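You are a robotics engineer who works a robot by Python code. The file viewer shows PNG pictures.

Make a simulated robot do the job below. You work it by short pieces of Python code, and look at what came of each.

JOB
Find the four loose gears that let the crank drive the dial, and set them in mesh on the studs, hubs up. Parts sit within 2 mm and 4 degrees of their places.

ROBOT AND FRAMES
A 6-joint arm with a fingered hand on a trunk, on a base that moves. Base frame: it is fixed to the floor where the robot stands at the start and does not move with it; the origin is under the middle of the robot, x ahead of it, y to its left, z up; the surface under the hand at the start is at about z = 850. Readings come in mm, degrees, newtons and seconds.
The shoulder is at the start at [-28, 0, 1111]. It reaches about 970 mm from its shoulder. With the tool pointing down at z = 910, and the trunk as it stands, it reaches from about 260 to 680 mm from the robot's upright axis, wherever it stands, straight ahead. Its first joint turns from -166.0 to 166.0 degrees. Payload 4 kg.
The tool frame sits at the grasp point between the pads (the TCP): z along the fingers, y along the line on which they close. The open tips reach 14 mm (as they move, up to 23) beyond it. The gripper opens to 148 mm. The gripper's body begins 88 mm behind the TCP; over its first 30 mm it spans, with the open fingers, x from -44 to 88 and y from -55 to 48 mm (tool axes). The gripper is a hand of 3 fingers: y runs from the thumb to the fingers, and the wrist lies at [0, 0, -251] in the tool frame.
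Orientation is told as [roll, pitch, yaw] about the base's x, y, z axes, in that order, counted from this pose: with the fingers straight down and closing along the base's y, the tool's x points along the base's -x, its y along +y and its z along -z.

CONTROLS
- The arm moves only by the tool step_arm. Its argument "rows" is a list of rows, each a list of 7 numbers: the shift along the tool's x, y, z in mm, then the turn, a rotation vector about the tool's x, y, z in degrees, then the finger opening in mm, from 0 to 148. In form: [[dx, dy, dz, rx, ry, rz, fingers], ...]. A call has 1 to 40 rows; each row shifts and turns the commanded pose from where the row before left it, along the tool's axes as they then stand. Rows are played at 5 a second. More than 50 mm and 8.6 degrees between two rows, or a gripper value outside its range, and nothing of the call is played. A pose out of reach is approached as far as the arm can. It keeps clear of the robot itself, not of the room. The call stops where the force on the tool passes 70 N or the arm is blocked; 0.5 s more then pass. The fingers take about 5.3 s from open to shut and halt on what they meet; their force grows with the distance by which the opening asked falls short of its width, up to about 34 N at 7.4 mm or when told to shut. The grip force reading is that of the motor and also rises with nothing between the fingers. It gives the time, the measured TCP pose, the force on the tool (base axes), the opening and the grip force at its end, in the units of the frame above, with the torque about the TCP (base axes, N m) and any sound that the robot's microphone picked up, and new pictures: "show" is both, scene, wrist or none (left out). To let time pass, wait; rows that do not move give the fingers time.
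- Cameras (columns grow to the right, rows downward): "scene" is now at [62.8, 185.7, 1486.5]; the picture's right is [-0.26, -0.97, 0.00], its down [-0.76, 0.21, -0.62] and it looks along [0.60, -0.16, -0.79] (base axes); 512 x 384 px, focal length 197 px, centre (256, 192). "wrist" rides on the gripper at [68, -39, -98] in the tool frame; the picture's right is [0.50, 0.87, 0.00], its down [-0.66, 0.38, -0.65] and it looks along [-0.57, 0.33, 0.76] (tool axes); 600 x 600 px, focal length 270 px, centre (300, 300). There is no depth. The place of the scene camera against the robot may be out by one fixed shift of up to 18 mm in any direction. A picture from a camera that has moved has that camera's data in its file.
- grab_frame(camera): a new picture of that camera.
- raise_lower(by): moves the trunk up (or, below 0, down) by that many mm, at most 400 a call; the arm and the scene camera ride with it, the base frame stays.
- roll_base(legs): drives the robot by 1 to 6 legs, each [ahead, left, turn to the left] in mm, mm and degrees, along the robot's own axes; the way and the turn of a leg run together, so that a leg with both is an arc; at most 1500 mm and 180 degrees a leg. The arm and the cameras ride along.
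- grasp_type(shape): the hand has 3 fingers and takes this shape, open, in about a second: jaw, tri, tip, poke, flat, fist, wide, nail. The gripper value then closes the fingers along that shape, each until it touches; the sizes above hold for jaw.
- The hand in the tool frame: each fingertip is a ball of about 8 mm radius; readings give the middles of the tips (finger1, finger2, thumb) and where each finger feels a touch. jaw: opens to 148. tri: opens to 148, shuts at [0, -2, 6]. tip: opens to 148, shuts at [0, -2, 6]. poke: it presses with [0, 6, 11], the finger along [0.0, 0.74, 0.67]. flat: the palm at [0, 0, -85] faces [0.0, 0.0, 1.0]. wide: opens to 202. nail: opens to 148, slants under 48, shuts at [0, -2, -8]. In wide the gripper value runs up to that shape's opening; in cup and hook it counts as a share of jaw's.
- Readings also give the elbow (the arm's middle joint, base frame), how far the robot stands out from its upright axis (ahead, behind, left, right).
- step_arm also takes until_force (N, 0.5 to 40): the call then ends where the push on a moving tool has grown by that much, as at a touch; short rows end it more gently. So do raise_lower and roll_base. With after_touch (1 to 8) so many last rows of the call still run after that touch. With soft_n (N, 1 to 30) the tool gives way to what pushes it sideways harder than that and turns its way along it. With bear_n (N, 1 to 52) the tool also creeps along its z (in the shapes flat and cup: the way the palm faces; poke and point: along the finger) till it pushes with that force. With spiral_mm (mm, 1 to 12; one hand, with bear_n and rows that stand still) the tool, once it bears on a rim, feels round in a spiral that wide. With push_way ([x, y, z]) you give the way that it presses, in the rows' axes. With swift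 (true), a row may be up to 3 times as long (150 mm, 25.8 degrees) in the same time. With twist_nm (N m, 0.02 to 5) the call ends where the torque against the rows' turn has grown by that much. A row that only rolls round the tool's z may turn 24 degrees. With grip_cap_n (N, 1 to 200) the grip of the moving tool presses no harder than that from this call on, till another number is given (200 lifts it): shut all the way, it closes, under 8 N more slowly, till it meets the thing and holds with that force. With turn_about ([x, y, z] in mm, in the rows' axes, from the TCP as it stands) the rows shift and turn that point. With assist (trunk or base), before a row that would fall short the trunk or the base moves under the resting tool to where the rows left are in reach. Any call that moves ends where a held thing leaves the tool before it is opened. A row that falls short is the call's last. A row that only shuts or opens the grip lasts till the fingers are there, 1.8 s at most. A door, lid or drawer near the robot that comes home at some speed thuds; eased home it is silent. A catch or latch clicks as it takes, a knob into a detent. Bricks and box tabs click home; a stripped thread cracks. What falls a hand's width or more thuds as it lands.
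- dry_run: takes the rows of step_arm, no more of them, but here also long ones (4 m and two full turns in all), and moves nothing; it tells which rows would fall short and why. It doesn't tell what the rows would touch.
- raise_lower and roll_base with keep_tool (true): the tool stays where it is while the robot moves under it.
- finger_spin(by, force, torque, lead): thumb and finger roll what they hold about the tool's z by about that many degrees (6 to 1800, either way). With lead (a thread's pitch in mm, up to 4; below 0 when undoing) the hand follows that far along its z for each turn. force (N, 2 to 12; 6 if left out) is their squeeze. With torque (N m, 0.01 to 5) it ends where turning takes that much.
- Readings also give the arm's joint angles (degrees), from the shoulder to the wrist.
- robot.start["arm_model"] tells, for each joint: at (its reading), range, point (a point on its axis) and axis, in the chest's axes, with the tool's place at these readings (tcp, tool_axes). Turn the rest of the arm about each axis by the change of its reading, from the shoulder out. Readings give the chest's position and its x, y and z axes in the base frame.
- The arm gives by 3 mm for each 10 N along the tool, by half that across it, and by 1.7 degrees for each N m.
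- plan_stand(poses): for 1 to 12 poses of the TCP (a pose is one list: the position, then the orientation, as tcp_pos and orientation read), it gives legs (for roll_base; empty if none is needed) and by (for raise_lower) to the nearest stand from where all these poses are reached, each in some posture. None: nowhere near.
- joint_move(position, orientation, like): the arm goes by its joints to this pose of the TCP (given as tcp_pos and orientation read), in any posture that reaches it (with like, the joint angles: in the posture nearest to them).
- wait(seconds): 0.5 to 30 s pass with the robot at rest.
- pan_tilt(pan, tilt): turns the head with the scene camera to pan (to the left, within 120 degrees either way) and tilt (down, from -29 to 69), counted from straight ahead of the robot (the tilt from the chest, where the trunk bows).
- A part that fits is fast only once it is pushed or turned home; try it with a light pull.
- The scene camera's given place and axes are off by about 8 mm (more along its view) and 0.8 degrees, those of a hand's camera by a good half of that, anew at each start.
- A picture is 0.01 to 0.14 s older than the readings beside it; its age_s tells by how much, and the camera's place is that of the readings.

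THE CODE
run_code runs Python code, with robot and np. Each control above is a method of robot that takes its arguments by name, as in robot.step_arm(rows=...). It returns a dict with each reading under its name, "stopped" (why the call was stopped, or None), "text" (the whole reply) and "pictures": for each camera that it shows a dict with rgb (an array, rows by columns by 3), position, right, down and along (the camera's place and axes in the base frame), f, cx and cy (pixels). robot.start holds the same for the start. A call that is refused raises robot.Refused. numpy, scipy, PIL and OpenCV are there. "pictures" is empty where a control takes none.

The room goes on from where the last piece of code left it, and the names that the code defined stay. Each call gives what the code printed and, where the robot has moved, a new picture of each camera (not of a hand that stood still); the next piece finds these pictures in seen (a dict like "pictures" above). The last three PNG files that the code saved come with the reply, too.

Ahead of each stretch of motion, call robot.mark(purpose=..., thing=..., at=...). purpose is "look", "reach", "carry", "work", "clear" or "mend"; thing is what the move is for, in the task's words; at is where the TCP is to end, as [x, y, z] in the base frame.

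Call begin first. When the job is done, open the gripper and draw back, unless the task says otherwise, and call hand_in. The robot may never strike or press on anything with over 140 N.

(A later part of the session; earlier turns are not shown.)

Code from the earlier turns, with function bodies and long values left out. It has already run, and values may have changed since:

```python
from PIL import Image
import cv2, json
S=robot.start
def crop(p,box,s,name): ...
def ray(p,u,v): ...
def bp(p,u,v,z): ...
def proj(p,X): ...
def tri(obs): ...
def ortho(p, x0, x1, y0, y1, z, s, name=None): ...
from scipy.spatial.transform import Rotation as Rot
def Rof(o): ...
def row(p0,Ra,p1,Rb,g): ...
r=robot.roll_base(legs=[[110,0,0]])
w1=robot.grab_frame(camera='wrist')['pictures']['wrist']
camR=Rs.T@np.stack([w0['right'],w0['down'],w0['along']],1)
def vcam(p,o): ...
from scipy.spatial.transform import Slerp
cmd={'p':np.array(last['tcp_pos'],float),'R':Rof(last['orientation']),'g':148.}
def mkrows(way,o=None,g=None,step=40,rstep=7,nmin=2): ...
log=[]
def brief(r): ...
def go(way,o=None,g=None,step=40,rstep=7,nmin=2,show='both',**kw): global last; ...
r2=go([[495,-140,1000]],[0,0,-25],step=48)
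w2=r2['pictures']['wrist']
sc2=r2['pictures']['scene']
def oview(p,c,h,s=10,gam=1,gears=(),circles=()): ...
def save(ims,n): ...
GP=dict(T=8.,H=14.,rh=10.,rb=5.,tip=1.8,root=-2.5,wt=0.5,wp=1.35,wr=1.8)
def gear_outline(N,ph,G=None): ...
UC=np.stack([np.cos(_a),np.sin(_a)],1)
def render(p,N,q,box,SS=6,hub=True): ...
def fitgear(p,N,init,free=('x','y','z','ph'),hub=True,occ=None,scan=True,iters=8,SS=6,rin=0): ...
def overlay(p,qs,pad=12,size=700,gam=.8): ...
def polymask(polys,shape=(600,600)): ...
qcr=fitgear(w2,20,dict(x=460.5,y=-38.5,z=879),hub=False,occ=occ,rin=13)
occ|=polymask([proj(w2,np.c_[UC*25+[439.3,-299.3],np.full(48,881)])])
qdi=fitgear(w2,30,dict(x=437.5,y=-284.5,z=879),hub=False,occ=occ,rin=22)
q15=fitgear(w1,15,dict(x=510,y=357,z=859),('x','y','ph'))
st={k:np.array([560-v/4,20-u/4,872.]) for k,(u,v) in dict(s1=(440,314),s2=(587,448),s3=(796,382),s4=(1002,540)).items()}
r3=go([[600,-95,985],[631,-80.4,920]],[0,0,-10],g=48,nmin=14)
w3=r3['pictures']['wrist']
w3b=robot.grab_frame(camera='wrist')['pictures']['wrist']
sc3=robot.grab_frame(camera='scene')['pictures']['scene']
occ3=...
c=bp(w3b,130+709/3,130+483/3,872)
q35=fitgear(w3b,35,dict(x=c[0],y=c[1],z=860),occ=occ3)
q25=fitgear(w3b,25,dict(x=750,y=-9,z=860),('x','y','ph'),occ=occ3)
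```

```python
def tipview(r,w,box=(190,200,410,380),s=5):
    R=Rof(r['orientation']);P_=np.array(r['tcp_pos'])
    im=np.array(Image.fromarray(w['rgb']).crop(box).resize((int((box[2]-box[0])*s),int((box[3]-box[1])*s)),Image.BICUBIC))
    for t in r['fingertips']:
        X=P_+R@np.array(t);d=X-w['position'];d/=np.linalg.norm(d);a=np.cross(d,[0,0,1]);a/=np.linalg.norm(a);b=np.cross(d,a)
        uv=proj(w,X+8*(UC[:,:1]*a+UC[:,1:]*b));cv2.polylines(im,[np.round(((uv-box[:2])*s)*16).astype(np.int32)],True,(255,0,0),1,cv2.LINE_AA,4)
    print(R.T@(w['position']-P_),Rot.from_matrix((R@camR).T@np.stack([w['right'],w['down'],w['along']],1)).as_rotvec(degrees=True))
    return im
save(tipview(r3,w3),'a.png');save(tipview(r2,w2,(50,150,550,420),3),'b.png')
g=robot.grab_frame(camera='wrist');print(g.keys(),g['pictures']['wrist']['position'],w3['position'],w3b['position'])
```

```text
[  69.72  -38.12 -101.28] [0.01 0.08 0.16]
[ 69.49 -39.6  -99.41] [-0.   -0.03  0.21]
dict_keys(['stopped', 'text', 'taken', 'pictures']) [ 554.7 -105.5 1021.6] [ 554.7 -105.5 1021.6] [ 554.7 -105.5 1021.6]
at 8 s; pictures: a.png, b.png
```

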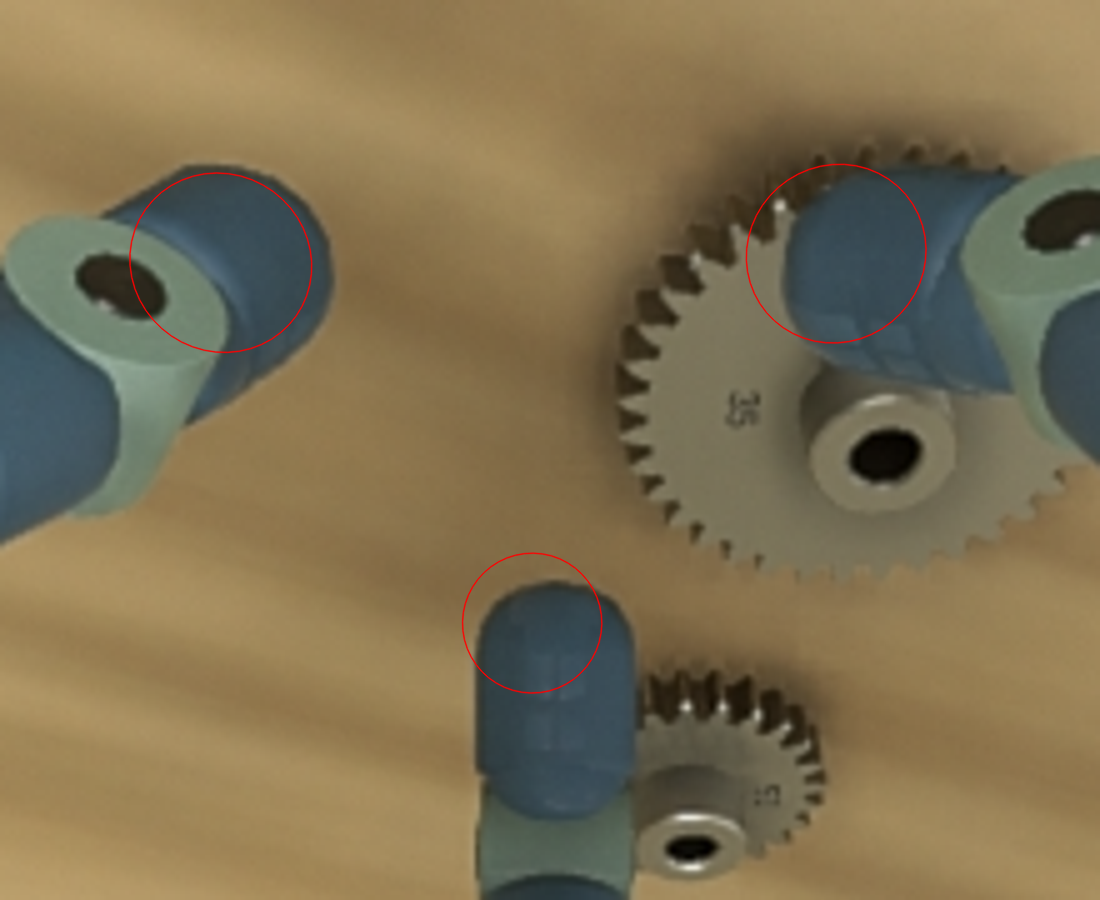

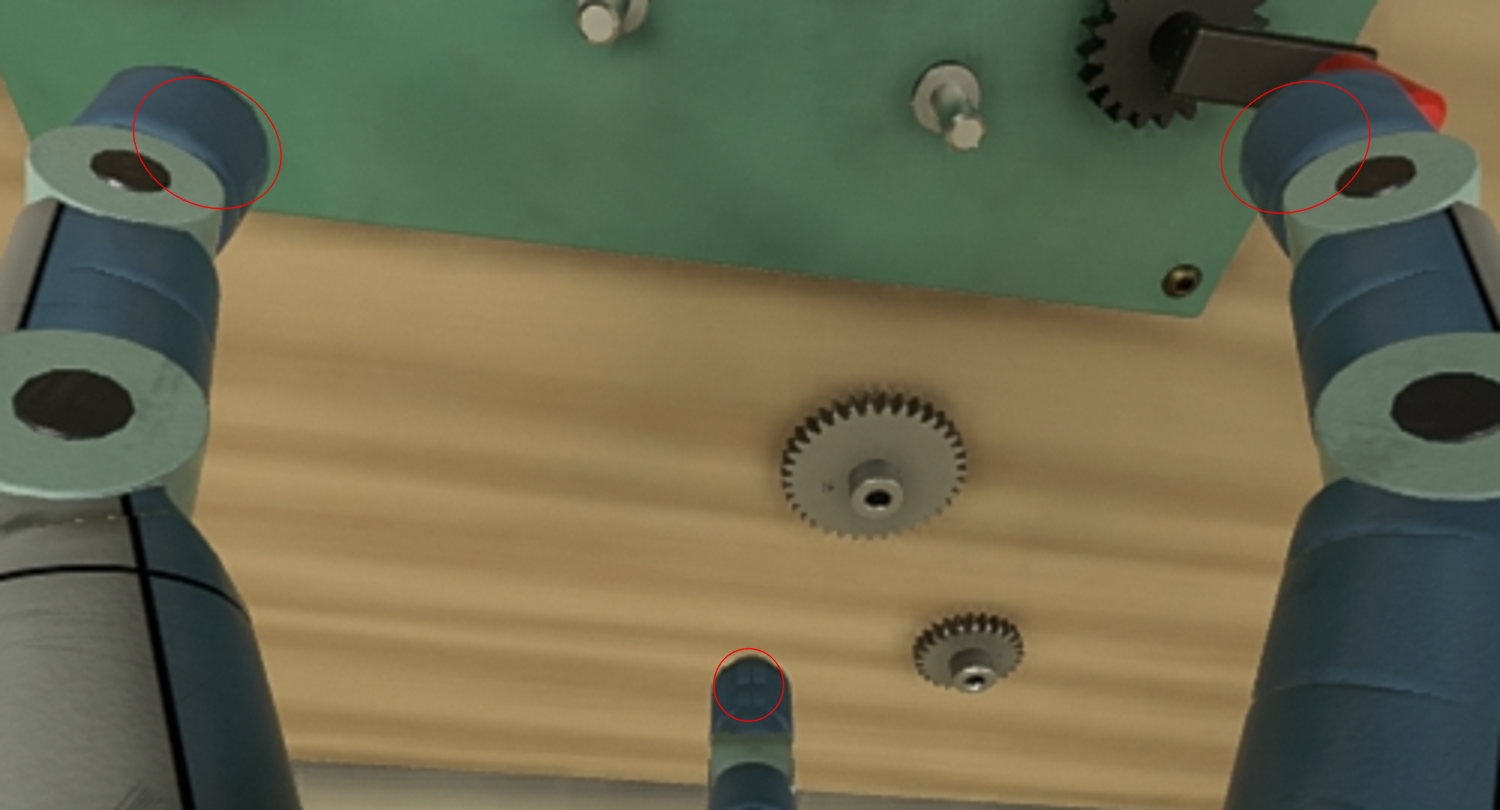

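```python
r1=r
a30=np.radians(-30);e=np.array([np.cos(a30),np.sin(a30),0]);tl=np.radians(40.85)
al=-e*np.sin(tl)+np.array([0,0,np.cos(tl)]);ri=np.array([.5,np.sqrt(.75),0]);HE={'t':np.array([68.2,-39.3,-98.3]),'R':np.stack([ri,np.cross(al,ri),al],1)}
HE0={k:v.copy() for k,v in HE.items()}
def tcam(r,w=None,he=None):
    he=he or HE
    w=w if w is not None else r['pictures']['wrist'];R=Rof(r['orientation']);C=R@he['R']
    return dict(w,position=np.array(r['tcp_pos'])+R@he['t'],right=C[:,0],down=C[:,1],along=C[:,2])
c0,c1,c2,c3=tcam(S),tcam(r1,w1),tcam(r2),tcam(r3)
F={}
F['g30',0]=fitgear(c0,30,dict(x=399,y=103,z=860));F['g30',1]=fitgear(c1,30,dict(x=399,y=103,z=859))
F['g40',0]=fitgear(c0,40,dict(x=448,y=229,z=860));F['g40',1]=fitgear(c1,40,dict(x=448,y=229,z=858))
F['g15',0]=fitgear(c0,15,dict(x=512,y=357,z=859),('x','y','ph'));F['g15',1]=fitgear(c1,15,dict(x=512,y=357,z=859),('x','y','ph'))
F['g35o',2]=fitgear(c2,35,dict(x=632.5,y=-80.5,z=859.4))
F['g25',2]=fitgear(c2,25,dict(x=751.5,y=-9.6,z=859),('x','y','ph'));F['g25',3]=fitgear(c3,25,dict(x=748,y=-9,z=859),('x','y','ph'),occ=occ3)
F['g35',3]=fitgear(c3,35,dict(x=653,y=-21.5,z=858.6),occ=occ3)
for cc,q,o in((c3,F['g35',3],occ3),(c2,F['g35o',2],None),(c1,F['g40',1],None)): fitgear(cc,q['N'],q,('x','y','z','ph','tx','ty','T','H'),occ=o,scan=False)
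save(tipview(r3,c3),'a.png')
save([oview(c,[531.5,-1,868],14,14) for c in(c0,c1,c2,c3)],'b.png')
```

```text
30 {'x': 399.7, 'y': 102.44, 'z': 861.62, 'ph': 7.97, 'rms': 5.7}
30 {'x': 400.1, 'y': 101.38, 'z': 858.25, 'ph': 7.8, 'rms': 8.66}
40 {'x': 448.46, 'y': 228.32, 'z': 861.4, 'ph': 5.7, 'rms': 4.52}
40 {'x': 449.07, 'y': 228.43, 'z': 858.52, 'ph': 5.67, 'rms': 4.72}
15 {'x': 513.8, 'y': 357.48, 'z': 859.0, 'ph': 5.38, 'rms': 7.11}
15 {'x': 513.04, 'y': 357.44, 'z': 859.0, 'ph': 4.94, 'rms': 6.67}
35 {'x': 632.5, 'y': -80.5, 'z': 859.4, 'ph': 7.71, 'rms': 7.42}
25 {'x': 751.28, 'y': -9.39, 'z': 859.0, 'ph': 2.75, 'rms': 12.92}
25 {'x': 748.41, 'y': -9.5, 'z': 859.0, 'ph': 1.25, 'rms': 13.92}
35 {'x': 652.73, 'y': -22.0, 'z': 859.01, 'ph': 1.43, 'rms': 6.29}
35 {'x': 652.74, 'y': -22.04, 'z': 859.1, 'ph': 1.11, 'tx': -0.35, 'ty': -0.31, 'T': 9.36, 'H': 11.84, 'rms': 6.13}
35 {'x': 632.52, 'y': -80.45, 'z': 859.69, 'ph': 7.74, 'tx': -0.02, 'ty': -0.6, 'T': 9.34, 'H': 11.5, 'rms': 7.17}
40 {'x': 449.09, 'y': 228.38, 'z': 858.32, 'ph': 5.66, 'tx': -0.14, 'ty': -0.37, 'T': 7.24, 'H': 11.42, 'rms': 4.56}
[ 68.2 -39.3 -98.3] [-0.01  0.    0.14]
at 8 s; pictures: a.png, b.png
```

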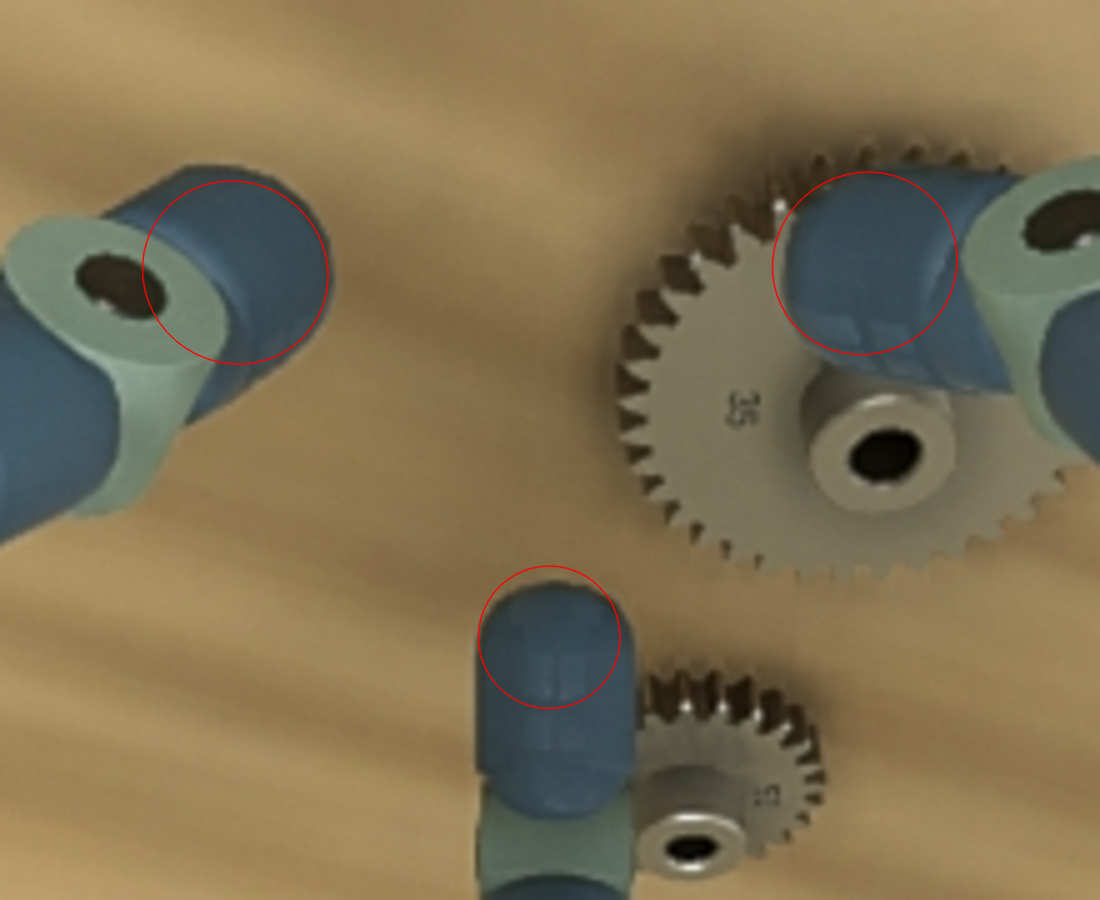

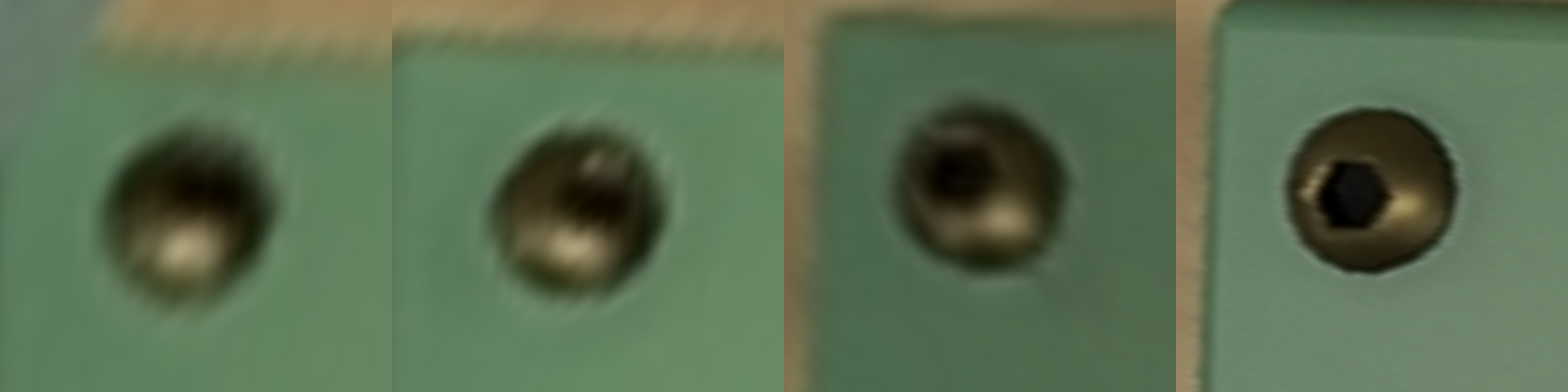

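```python
robot.mark(purpose="reach",thing="35-tooth gear",at=[652.7,-22,874])
r4=go([[652.7,-22,920],[652.7,-22,890]],[0,0,-5],g=36,nmin=6)
c4=tcam(r4)
def fmask(w,d=7):
    I=cv2.GaussianBlur(w['rgb'],(0,0),1).astype(int);m=((I[...,2]-I[...,0]>8)|(I[...,1]-I[...,0]>10)).astype(np.uint8)
    m=cv2.morphologyEx(m,cv2.MORPH_CLOSE,np.ones((21,21),np.uint8));return cv2.dilate(m,np.ones((d,d),np.uint8))
q=fitgear(c4,35,F['g35',3],occ=fmask(c4),scan=False,SS=4)
save(overlay(c4,q,size=900),'a.png')
```

```text
{'stopped': None, 't': 9.3, 'tcp_pos': [652.4, -20.5, 890.7], 'orientation': [0.1, 0.0, -5.2], 'contact_force': [-0.2, -0.3, 1.3], 'ft_torque': [0.01, -0.01, -0.03], 'finger_gap': 34.4, 'grip_force': 0.1, 'fingertips': [[22.4, 12.9, 6.0], [-21.5, 13.7, 6.1], [-0.1, -26.1, 6.3]], "joints allow a turn about the tool's z of": [260.0, -80.0]}
35 {'x': 651.75, 'y': -21.04, 'z': 860.16, 'ph': 1.04, 'rms': 7.46}
at 9 s; pictures: scene, wrist, a.png
```

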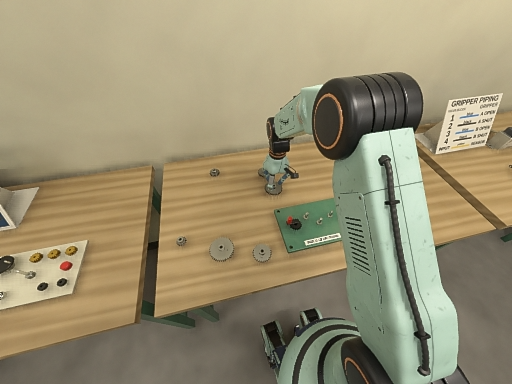

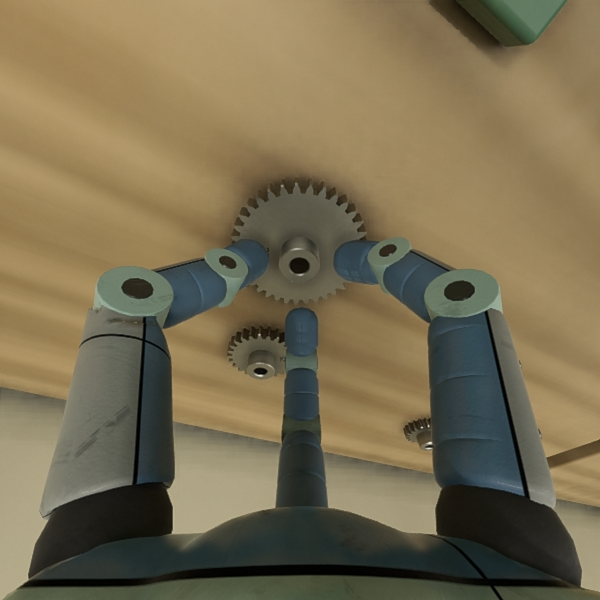

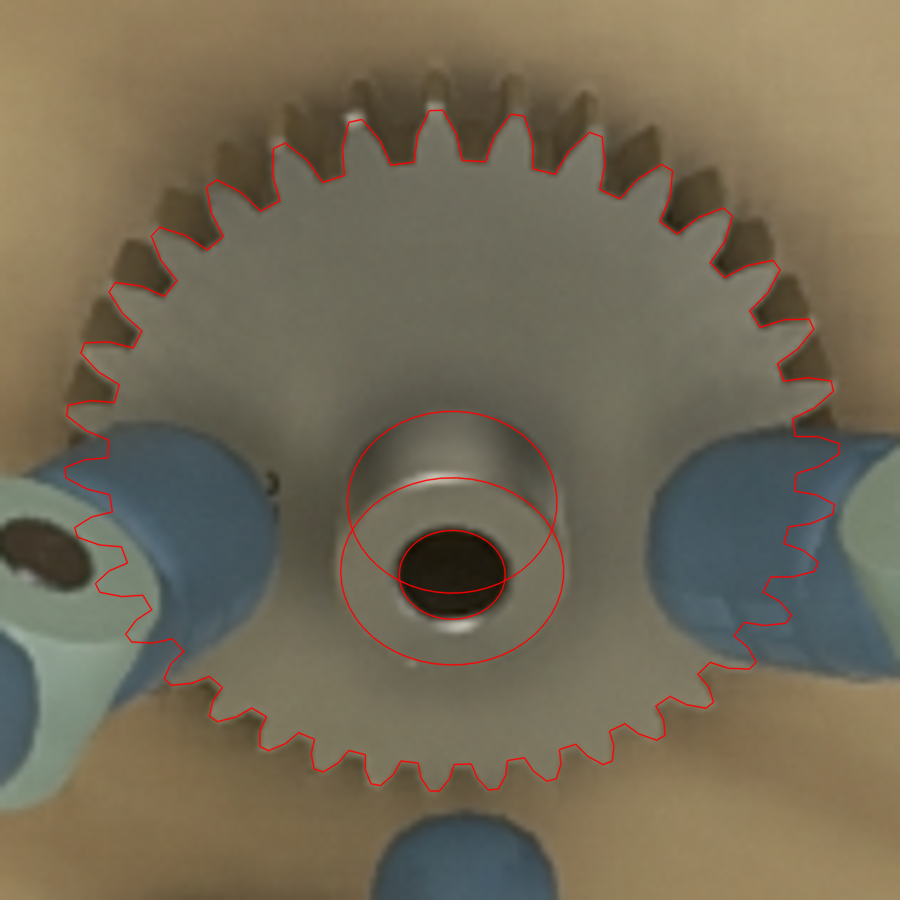

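```python
r5=go([[652.2,-22.2,871]],step=3.2,until_force=2.5)
c5=tcam(r5);print(r5['text'])
q=fitgear(c5,35,q,occ=fmask(c5),scan=False,SS=4)
save(overlay(c5,q,size=900),'a.png')
```

```text
{'stopped': "stopped in row 8: the force on the tool changed by as much as was asked; the commanded pose now lies on the row's line, as far along as the tool got", 't': 11.3, 'tcp_pos': [650.2, -22.7, 875.1], 'orientation': [0.1, 0.0, -5.2], 'contact_force': [-0.2, -1.1, 0.3], 'ft_torque': [0.0, 0.02, 0.02], 'finger_gap': 35.2, 'grip_force': 0.0, 'fingertips': [[22.4, 13.0, 5.8], [-22.2, 13.4, 5.4], [-0.1, -26.1, 6.3]], "joints allow a turn about the tool's z of": [260.0, -80.0], 'stopped in row 8': "the force on the tool changed by as much as was asked; the commanded pose now lies on the row's line, as far along as the tool got"}
t: 11.3
tcp_pos: [650.2, -22.7, 875.1]
orientation: [0.1, 0.0, -5.2]
contact_force: [-0.2, -1.1, 0.3]
ft_torque: [0.0, 0.02, 0.02]
finger_gap: 35.2
grip_force: 0.0
shape: jaw
fingertips: [[22.4, 13.0, 5.8], [-22.2, 13.4, 5.4], [-0.1, -26.1, 6.3]]
joint angles: [2.4, 38.0, 0.0, 88.2, 0.8, 45.4, -87.7]
elbow: [377.8, -10.8, 1340.3]
joints allow a turn about the tool's z of: [260.0, -80.0]
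trunk travel left (down, up): [-262.0, 55.0]
robot x, y, heading: [108.3, -1.2, -0.1]
stands out: [606.0, 287.0, 350.0, 260.0]
chest position: [51.4, 0.5, 1114.2]
chest axes: [[0.9894, 0.0011, -0.1451], [-0.0011, 1.0, 0.0], [0.1451, 0.0002, 0.9894]]
head pan, tilt: [-15.2, 51.8]
stopped in row 8: the force on the tool changed by as much as was asked; the commanded pose now lies on the row's line, as far along as the tool got
35 {'x': 650.56, 'y': -22.4, 'z': 859.35, 'ph': 1.11, 'rms': 10.64}
at 11 s; pictures: scene, wrist, a.png
```

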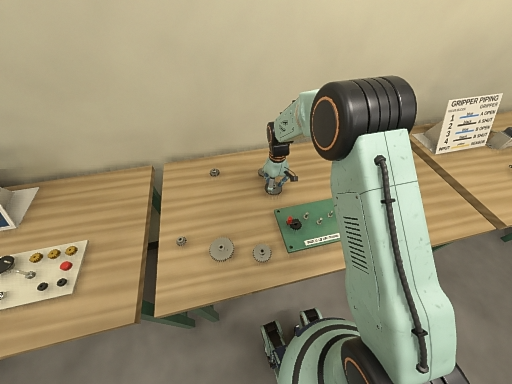

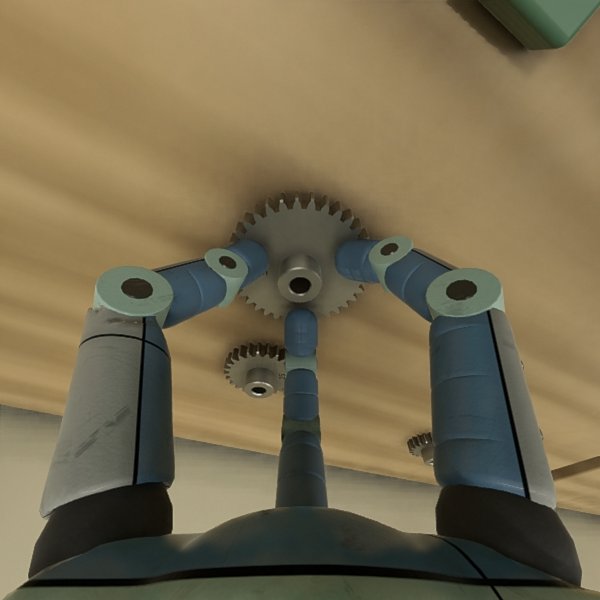

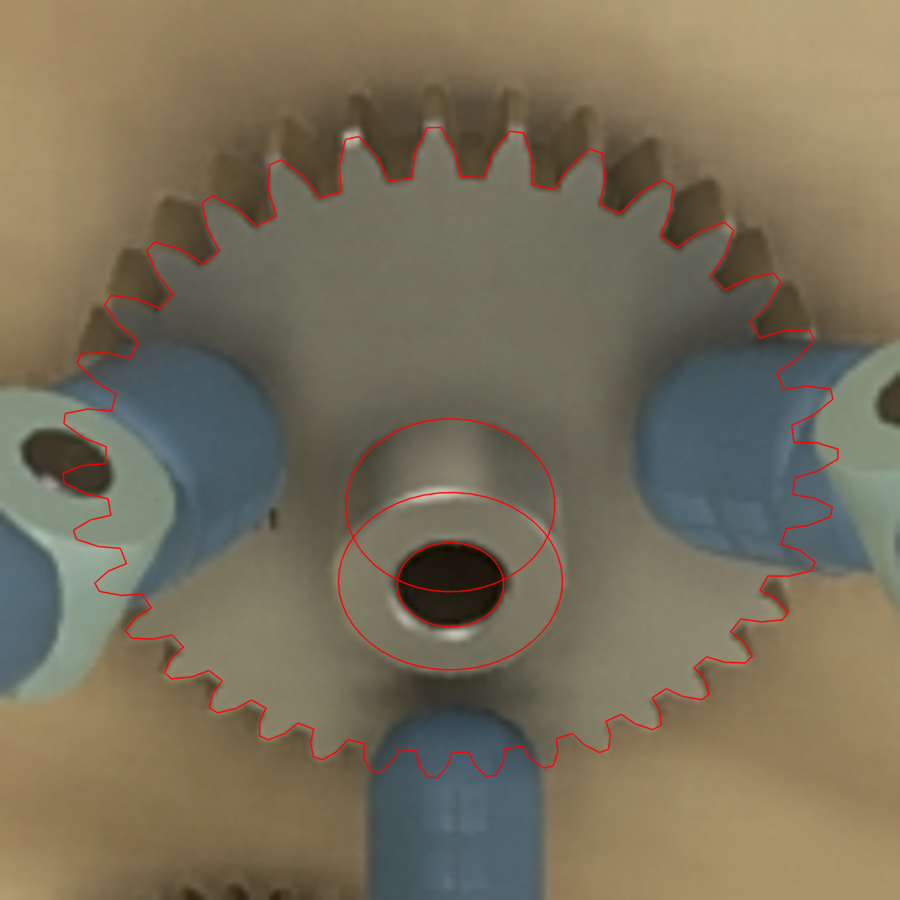

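```python
for rr in (r3,r4,r5):
    w=rr['pictures']['wrist'];R=Rof(rr['orientation']);print(R.T@(w['position']-np.array(rr['tcp_pos'])), w['position']-tcam(rr)['position'])
r6=robot.step_arm(rows=[[0,0,0.8,0,0,0,10],[0,0,0,0,0,0,10],[0,0,0,0,0,0,10],[0,0,0,0,0,0,10],[0,0,0,0,0,0,10]],grip_cap_n=20,show='both')
cmd['p']=cmd['p']+[0,0,-.8];cmd['g']=10;last=r6
print(r6['text']);c6=tcam(r6)
q=fitgear(c6,35,q,occ=fmask(c6),scan=False,SS=4)
print(np.array([q['x'],q['y'],q['z']])-r6['tcp_pos'], r6['pictures']['wrist']['position']-c6['position'])
save(overlay(c6,q,size=900),'a.png')
```

```text
[  69.72  -38.12 -101.28] [-1.3   1.43  2.97]
[ 67.57 -40.72 -98.47] [ 0.5  -1.47  0.17]
[ 67.94 -39.95 -99.77] [ 0.2  -0.67  1.47]
t: 13.0
tcp_pos: [652.3, -21.8, 873.4]
orientation: [0.2, 0.0, -5.1]
contact_force: [1.3, 0.0, 0.6]
mean force: [0.28, -0.09, -0.06]
ft_torque: [-0.03, -0.02, 0.01]
finger_gap: 20.9
grip_force: 20.1
shape: jaw
fingertips: [[13.2, 7.9, 5.6], [-11.5, 7.8, 4.1], [0.3, -16.6, 4.8]]
touch: [[9.7, 5.4, 4.8], [-9.3, 4.0, 3.9], [1.0, -11.0, 5.1]]
joint angles: [2.4, 38.2, 0.0, 88.2, 0.7, 45.3, -87.7]
elbow: [381.2, -11.5, 1339.2]
joints allow a turn about the tool's z of: [260.0, -80.0]
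trunk travel left (down, up): [-262.0, 55.0]
robot x, y, heading: [108.3, -1.2, -0.1]
stands out: [599.0, 287.0, 350.0, 260.0]
chest position: [51.6, 0.5, 1114.3]
chest axes: [[0.9894, 0.0011, -0.1453], [-0.0011, 1.0, 0.0], [0.1453, 0.0002, 0.9894]]
head pan, tilt: [-15.2, 51.8]
35 {'x': 652.79, 'y': -20.78, 'z': 859.02, 'ph': -0.7, 'rms': 8.38}
[  0.49   1.02 -14.38] [-1.05 -0.18  0.74]
at 13 s; pictures: scene, wrist, a.png
```

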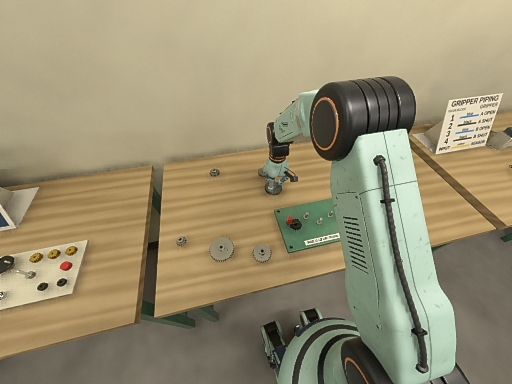

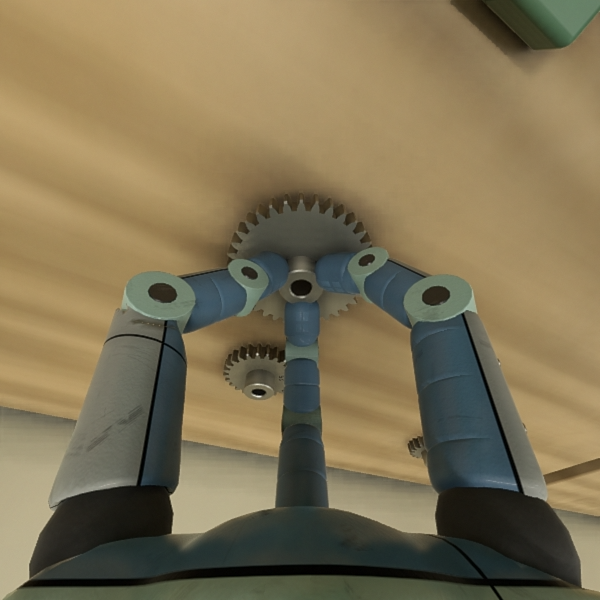

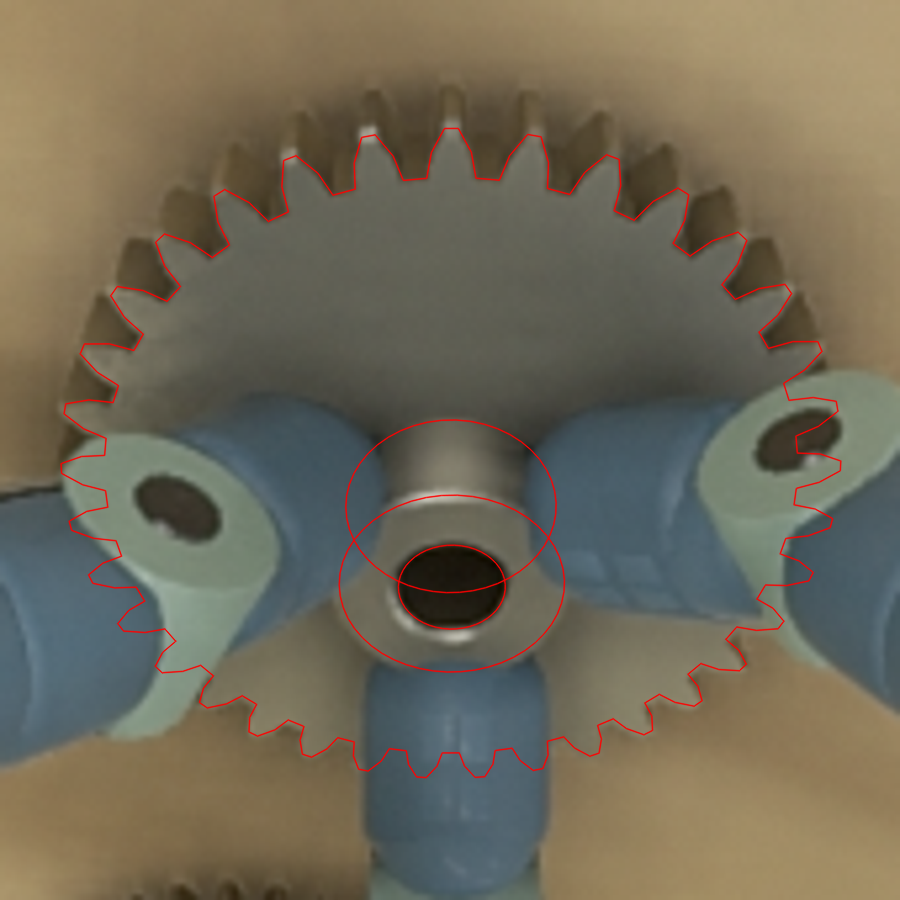

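```python
SP=dict(rw=8.9,tw=2.,rs=4.9,rt=3.8,h=26.,ch=1.2)
def render_stud(p,q,box,SS=8):
    W,Hh=box[2]-box[0],box[3]-box[1];c=np.array([q['x'],q['y'],q['z']])
    P=lambda r_,z:np.round(((proj(p,np.c_[UC*r_,np.full(48,z)]+c)-box[:2])*SS-.5)*16).astype(np.int32)
    L=np.zeros((Hh*SS,W*SS),np.uint8);h=q['h']
    hull=lambda a,b,k:cv2.fillConvexPoly(L,cv2.convexHull(np.vstack([a,b])),k,8,4)
    hull(P(q['rw'],-h),P(q['rw'],-h-q['tw']),1);hull(P(q['rw'],-h),P(q['rw'],-h),2)
    hull(P(q['rs'],-h),P(q['rs'],-q['ch']),3);hull(P(q['rs'],-q['ch']),P(q['rt'],0),4);hull(P(q['rt'],0),P(q['rt'],0),5)
    return np.stack([cv2.GaussianBlur(cv2.resize((L==k).astype(np.float32),(W,Hh),interpolation=cv2.INTER_AREA),(0,0),0.55) for k in range(6)],-1)
def fitstud(p,init,free=('x','y'),occ=None,iters=10):
    q=dict(SP);q.update(init)   # x,y,z = centre of the stud's top
    for it in range(iters):
        if it in(0,4):
            ring=np.vstack([proj(p,np.c_[UC*r_+[q['x'],q['y']],np.full(48,q['z']+dz)]) for r_,dz in((12,-q['h']),(7.5,0))])
            box=np.r_[np.maximum(0,ring.min(0)-2),np.minimum(600,ring.max(0)+3)].astype(int)
            m=np.zeros((600,600),np.uint8);cv2.fillConvexPoly(m,cv2.convexHull(ring.astype(np.int32)),1)
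            if occ is not None:m[occ>0]=0
            m=m[box[1]:box[3],box[0]:box[2]]>0;I=p['rgb'][box[1]:box[3],box[0]:box[2]].astype(float)
            v,u=np.nonzero(m);u=(u-u.mean())/u.std();v=(v-v.mean())/v.std();Bm=np.stack([1+0*u,u,v,u*u,u*v,v*v],1)
        def res(q):
            C=render_stud(p,q,box)[m];A=np.hstack([C[:,k:k+1]*Bm[:,:n] for k,n in enumerate((6,1,3,6,3,1))])
            return (I[m]-A@np.linalg.solve(A.T@A+1e-3*np.eye(A.shape[1]),A.T@I[m])).ravel()
        s_=lambda k:{'z':.3,'h':.4}.get(k,.15)
        r0=res(q);J=np.stack([(res({**q,k:q[k]+s_(k)})-res({**q,k:q[k]-s_(k)}))/2 for k in free],1)
        d=-np.linalg.solve(J.T@J+1e-4*np.diag(np.diag(J.T@J))+1e-6*np.eye(len(free)),J.T@r0)
        best=min([(np.mean(res(qq)**2),i,qq) for i,qq in enumerate([{**q,**{k:q[k]+s*s_(k)*dd for k,dd in zip(free,d)}} for s in(0,.5,1,2,3)])]);q=best[2]
    q['rms']=best[0]**.5;print('stud',{k:round(float(q[k]),2) for k in list(dict.fromkeys(['x','y','z']+list(free)))+['rms']});return q
def sview(p,q,h=20,s=11): return oview(p,[q['x'],q['y'],q['z']-13],h,s,circles=[(q['x'],q['y'],q['z'],q['rt']),(q['x'],q['y'],q['z']-q['h'],q['rw'])])
M={}
for k,(x,y) in dict(s1=(483.9,-89.5),s2=(449.8,-126.8),s3=(466.3,-179.2),s4=(426.7,-231.2)).items():
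    M[k]=fitstud(c2,dict(x=x,y=y,z=895));M[k]=fitstud(c2,M[k],('x','y','h','rw','rt'))
o=polymask([[(436,150),(520,150),(520,210),(436,190)]])
M['crank']=fitgear(c2,20,dict(x=462.4,y=-37.5,z=878.5),hub=False,occ=o,rin=13)
M['dial']=fitgear(c2,30,dict(x=438.7,y=-285.8,z=879),hub=False,occ=occ,rin=22)
xy=lambda q:np.array([q['x'],q['y']]);xyz=lambda q:np.array([q['x'],q['y'],q['z']])
ks=['crank','s1','s2','s3','s4','dial'];print([round(np.linalg.norm(xy(M[a])-xy(M[b])),2) for a,b in zip(ks,ks[1:])])
def meshphase(a,pos,N):
    d=np.array(pos)-xy(a);th=np.degrees(np.arctan2(d[1],d[0]));fa=(th-a['ph'])/(360/a['N'])
    return (th+180-(0.5-fa)*360/N)%(360/N)
print(meshphase(M['crank'],xy(M['s1']),35))
save([sview(c2,M[k]) for k in ks[1:5]],'a.png')
```

```text
stud {'x': 483.22, 'y': -89.48, 'z': 895.0, 'rms': 8.16}
stud {'x': 483.55, 'y': -89.16, 'z': 895.0, 'h': 27.74, 'rw': 8.89, 'rt': 3.68, 'rms': 7.8}
stud {'x': 449.35, 'y': -126.78, 'z': 895.0, 'rms': 5.95}
stud {'x': 449.34, 'y': -126.72, 'z': 895.0, 'h': 27.11, 'rw': 8.8, 'rt': 3.73, 'rms': 5.64}
stud {'x': 466.28, 'y': -179.76, 'z': 895.0, 'rms': 6.77}
stud {'x': 466.33, 'y': -179.81, 'z': 895.0, 'h': 26.85, 'rw': 8.88, 'rt': 3.79, 'rms': 6.65}
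stud {'x': 426.44, 'y': -232.05, 'z': 895.0, 'rms': 11.14}
stud {'x': 426.48, 'y': -232.19, 'z': 895.0, 'h': 27.06, 'rw': 8.92, 'rt': 3.79, 'rms': 10.71}
20 {'x': 462.16, 'y': -37.3, 'z': 877.68, 'ph': 15.73, 'rms': 6.1}
30 {'x': 438.6, 'y': -286.17, 'z': 879.54, 'ph': 4.2, 'rms': 7.85}
[np.float64(56.1), np.float64(50.81), np.float64(55.74), np.float64(65.82), np.float64(55.33)]
8.22176544431432
at 13 s; pictures: a.png
```

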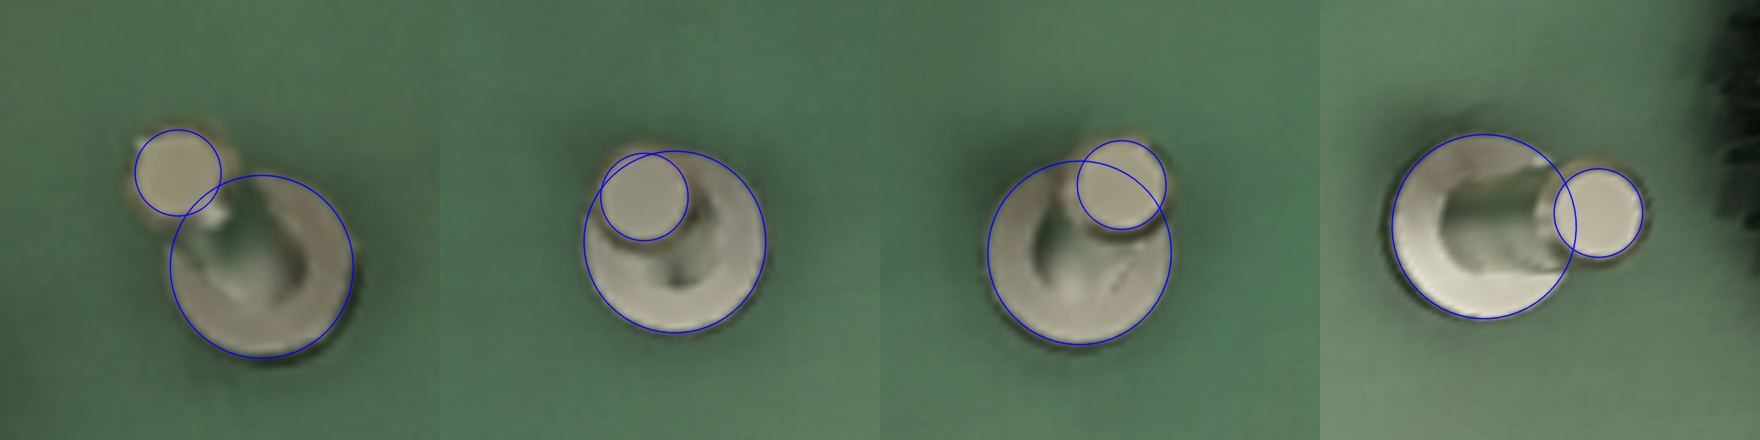

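```python
SP.update(h=27.1,rw=8.88,rt=3.77)
cmd.update(p=np.array([652.3,-22.15,873.6]),R=Rof([0,0,-5]))
def go(way,o=None,g=None,step=40,rstep=7,nmin=2,show='both',pre=(),post=0,**kw):
    global last
    p0,Ra=cmd['p'].copy(),cmd['R'].copy()
    for rw in pre: cmd['p']=cmd['p']+cmd['R']@np.array(rw[:3])
    rows,p,R,g1=mkrows(way,o,g,step,rstep,nmin)
    r=robot.step_arm(rows=[list(x) for x in pre]+rows+[[0,0,0,0,0,0,g1]]*post,show=show,**kw)
    cmd.update(p=p,R=R,g=g1)
    if r['stopped']:
        d=p-p0;t=np.clip((np.array(r['tcp_pos'])-p0)@d/max(d@d,1e-9),0,1)
        cmd.update(p=p0+t*d,R=Slerp([0,1],Rot.from_matrix([Ra,R]))(t).as_matrix())
    last=r;log.append(r);brief(r);return r
robot.mark(purpose="carry",thing="35-tooth gear",at=[483.1,-90.1,893])
r7=go([[652,-22,960],[483.1,-90.1,975],[483.1,-90.1,927]],[0,0,3.8],step=28,pre=[[0,0,-6,0,0,0,10]],post=1)
c7=tcam(r7);fm=fmask(c7)
crop(c7,(100,0,500,400),2.5,'a.png')
```

```text
{'stopped': None, 't': 15.6, 'tcp_pos': [481.4, -89.8, 928.7], 'orientation': [0.0, -0.2, 4.0], 'contact_force': [-0.6, 0.2, -3.3], 'ft_torque': [-0.01, -0.03, -0.01], 'finger_gap': 21.0, 'grip_force': 19.7, 'fingertips': [[13.3, 6.2, 3.7], [-13.1, 7.3, 3.4], [0.3, -16.6, 4.8]], 'touch': [[9.0, 5.2, 4.3], [-8.8, 3.4, 3.7], [0.4, -10.9, 5.2]], "joints allow a turn about the tool's z of": [280.0, -60.0]}
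at 16 s; pictures: scene, wrist, a.png
```

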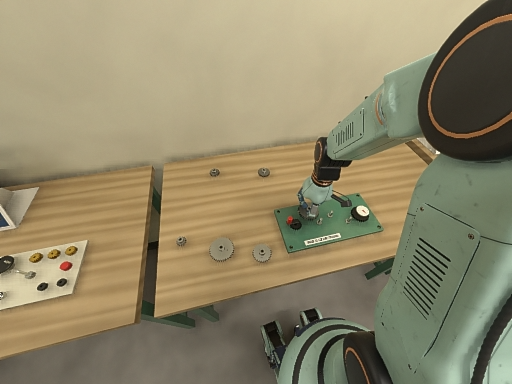

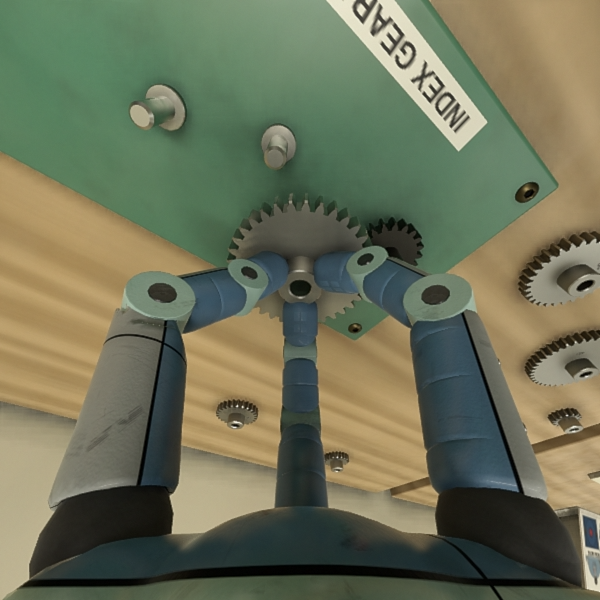

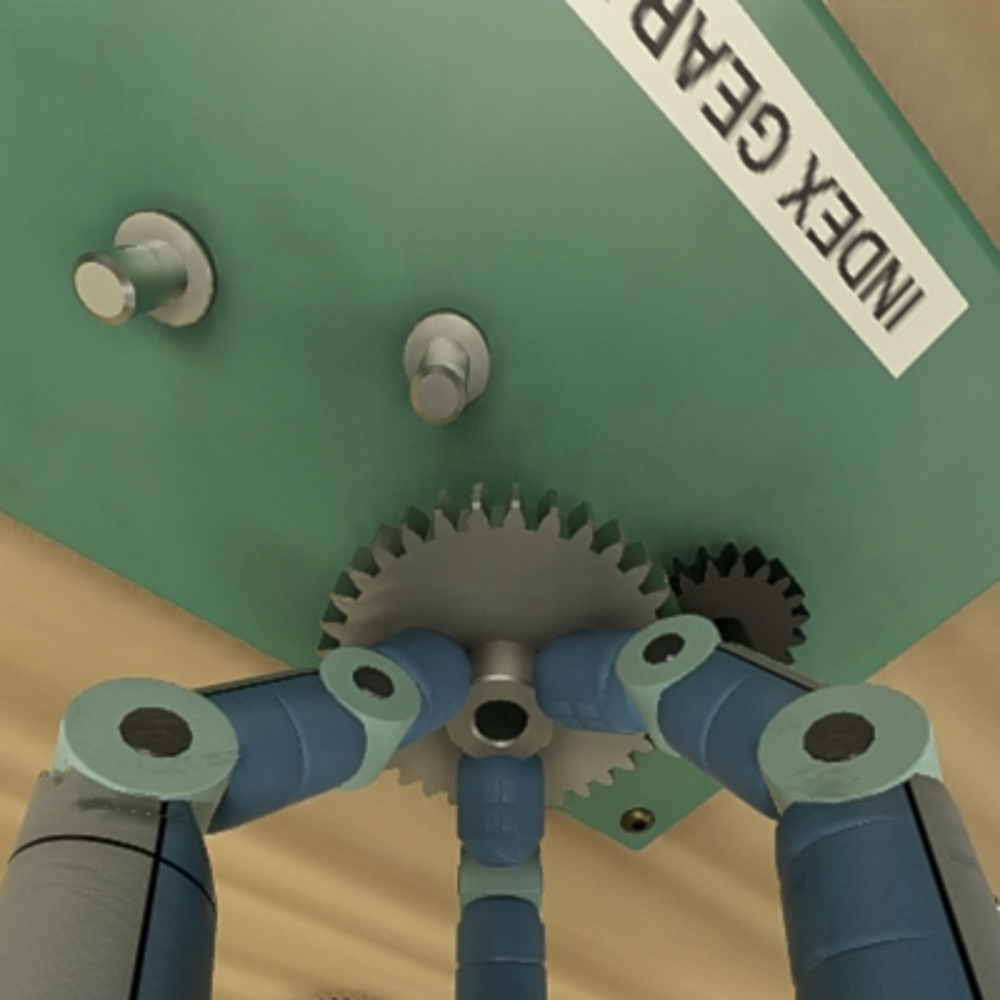

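```python
FM=fmask(c6,9);FM[:200]=0
FM|=polymask([[(120,270),(230,255),(262,250),(262,305),(190,330)],[(350,243),(392,240),(480,280),(420,330),(350,297)]])
ga=fitgear(c7,35,dict(x=481.7,y=-89.5,z=914.3),occ=FM,SS=4)
ga=fitgear(c7,35,ga,('x','y','z','ph','tx','ty'),occ=FM,SS=4,scan=False,iters=12)
gref=fitgear(c6,35,q,('x','y','z','ph','tx','ty'),occ=FM,SS=4,scan=False,iters=12)
V={}
for k in('s2','s3'):
    V[k]=fitstud(c7,dict(x=M[k]['x']-1,y=M[k]['y'],z=896));V[k]=fitstud(c7,V[k],('x','y','z'));print(k,xyz(V[k])-xyz(M[k]))
oc=FM|polymask([proj(c7,np.c_[UC*39+xy(ga),np.full(48,ga['z']+dz)]) for dz in(0,-10)])
V['crank']=fitgear(c7,20,dict(M['crank'],z=879),('x','y','ph'),hub=False,occ=oc,rin=13,scan=False)
save([overlay(c7,ga),overlay(c7,V['crank'],gam=.5)],'a.png')
save([sview(c7,V['s2']),sview(c7,V['s3']),oview(c7,[531.5,-1,868],20,11),oview(c7,[390,5,868],20,11),oview(c2,[390,5,868],20,11)],'b.png')
print(r7['pictures']['wrist']['position']-c7['position'])
```

```text
35 {'x': 482.32, 'y': -88.84, 'z': 914.07, 'ph': 4.39, 'rms': 10.36}
35 {'x': 482.12, 'y': -88.84, 'z': 914.39, 'ph': 4.71, 'tx': 0.68, 'ty': 0.22, 'rms': 10.36}
35 {'x': 652.79, 'y': -20.78, 'z': 859.02, 'ph': -0.7, 'tx': 0.0, 'ty': 0.0, 'rms': 8.1}
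stud {'x': 448.0, 'y': -125.68, 'z': 896.0, 'rms': 5.97}
stud {'x': 448.0, 'y': -125.68, 'z': 896.0, 'rms': 5.97}
s2 [-1.33  1.04  1.  ]
stud {'x': 464.85, 'y': -178.77, 'z': 896.0, 'rms': 9.02}
stud {'x': 464.73, 'y': -178.63, 'z': 896.43, 'rms': 8.99}
s3 [-1.61  1.18  1.43]
20 {'x': 460.7, 'y': -36.27, 'z': 879.0, 'ph': 15.76, 'rms': 6.66}
[-0.37  0.49  0.94]
at 16 s; pictures: a.png
```

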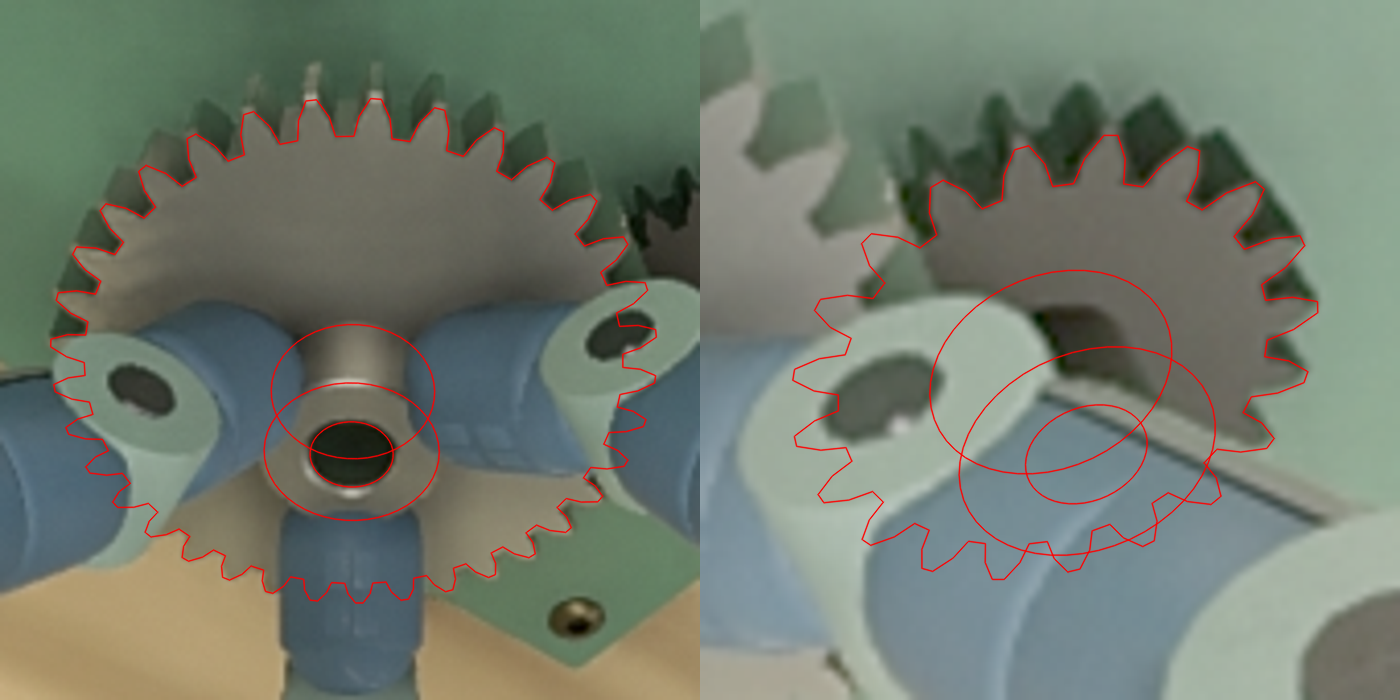

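```python
def lower(dxy,dyaw,dz,first=4.,step=4.,force=5,tilt=(0,0)):
    """correct in the first row, then straight down by dz in all"""
    global last
    p0,Ra,g=cmd['p'].copy(),cmd['R'].copy(),cmd['g']
    R1=Rot.from_rotvec([tilt[0],tilt[1],dyaw],degrees=True).as_matrix()@Ra;p1=p0+[dxy[0],dxy[1],-first]
    rows=[row(p0,Ra,p1,R1,g)];n=int(np.ceil((dz-first)/step))
    if n>0: rows+=[row(p1,R1,p1+[0,0,-(dz-first)/n],R1,g)]*n
    r=robot.step_arm(rows=rows,until_force=force,show='both')
    p1[2]=p0[2]-dz
    if r['stopped']: p1[2]=np.mean([r['tcp_pos'][2],r['pictures']['wrist']['position'][2]-99.4])
    cmd.update(p=p1,R=R1);last=r;log.append(r);brief(r);return r
r8=lower((0,.7),3.7,36.5)
c8=tcam(r8)
ga=fitgear(c8,35,dict(x=r8['tcp_pos'][0]+.7,y=r8['tcp_pos'][1]+1,z=r8['tcp_pos'][2]-14.4),occ=FM,SS=4)
for k in('s2','s3'):
    V[k]=fitstud(c8,dict(x=M[k]['x'],y=M[k]['y'],z=895));V[k]=fitstud(c8,V[k],('x','y','z'));print(k,xyz(V[k])-xyz(M[k]))
crop(c8,(100,0,500,400),2.5,'a.png')
```

```text
{'stopped': "stopped in row 10: the force on the tool changed by as much as was asked; the commanded pose now lies on the row's line, as far along as the tool got", 't': 18.4, 'tcp_pos': [481.0, -90.1, 894.5], 'orientation': [0.1, -0.1, 7.7], 'contact_force': [-0.1, -0.6, -1.5], 'ft_torque': [0.0, 0.05, -0.01], 'finger_gap': 20.4, 'grip_force': 20.7, 'fingertips': [[13.3, 6.2, 3.7], [-13.1, 7.2, 4.8], [0.3, -14.5, 4.1]], 'touch': [[9.0, 4.7, 4.3], [-9.2, 3.7, 4.9], [0.2, -11.5, 3.8]], "joints allow a turn about the tool's z of": [280.0, -60.0], 'stopped in row 10': "the force on the tool changed by as much as was asked; the commanded pose now lies on the row's line, as far along as the tool got"}
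35 {'x': 481.52, 'y': -89.06, 'z': 880.83, 'ph': 6.52, 'rms': 10.68}
stud {'x': 447.6, 'y': -126.24, 'z': 895.0, 'rms': 7.32}
stud {'x': 447.36, 'y': -126.32, 'z': 896.11, 'rms': 7.24}
s2 [-1.97  0.41  1.11]
stud {'x': 464.9, 'y': -180.03, 'z': 895.0, 'rms': 10.25}
stud {'x': 464.36, 'y': -179.5, 'z': 896.23, 'rms': 10.11}
s3 [-1.97  0.31  1.23]
at 18 s; pictures: scene, wrist, a.png
```

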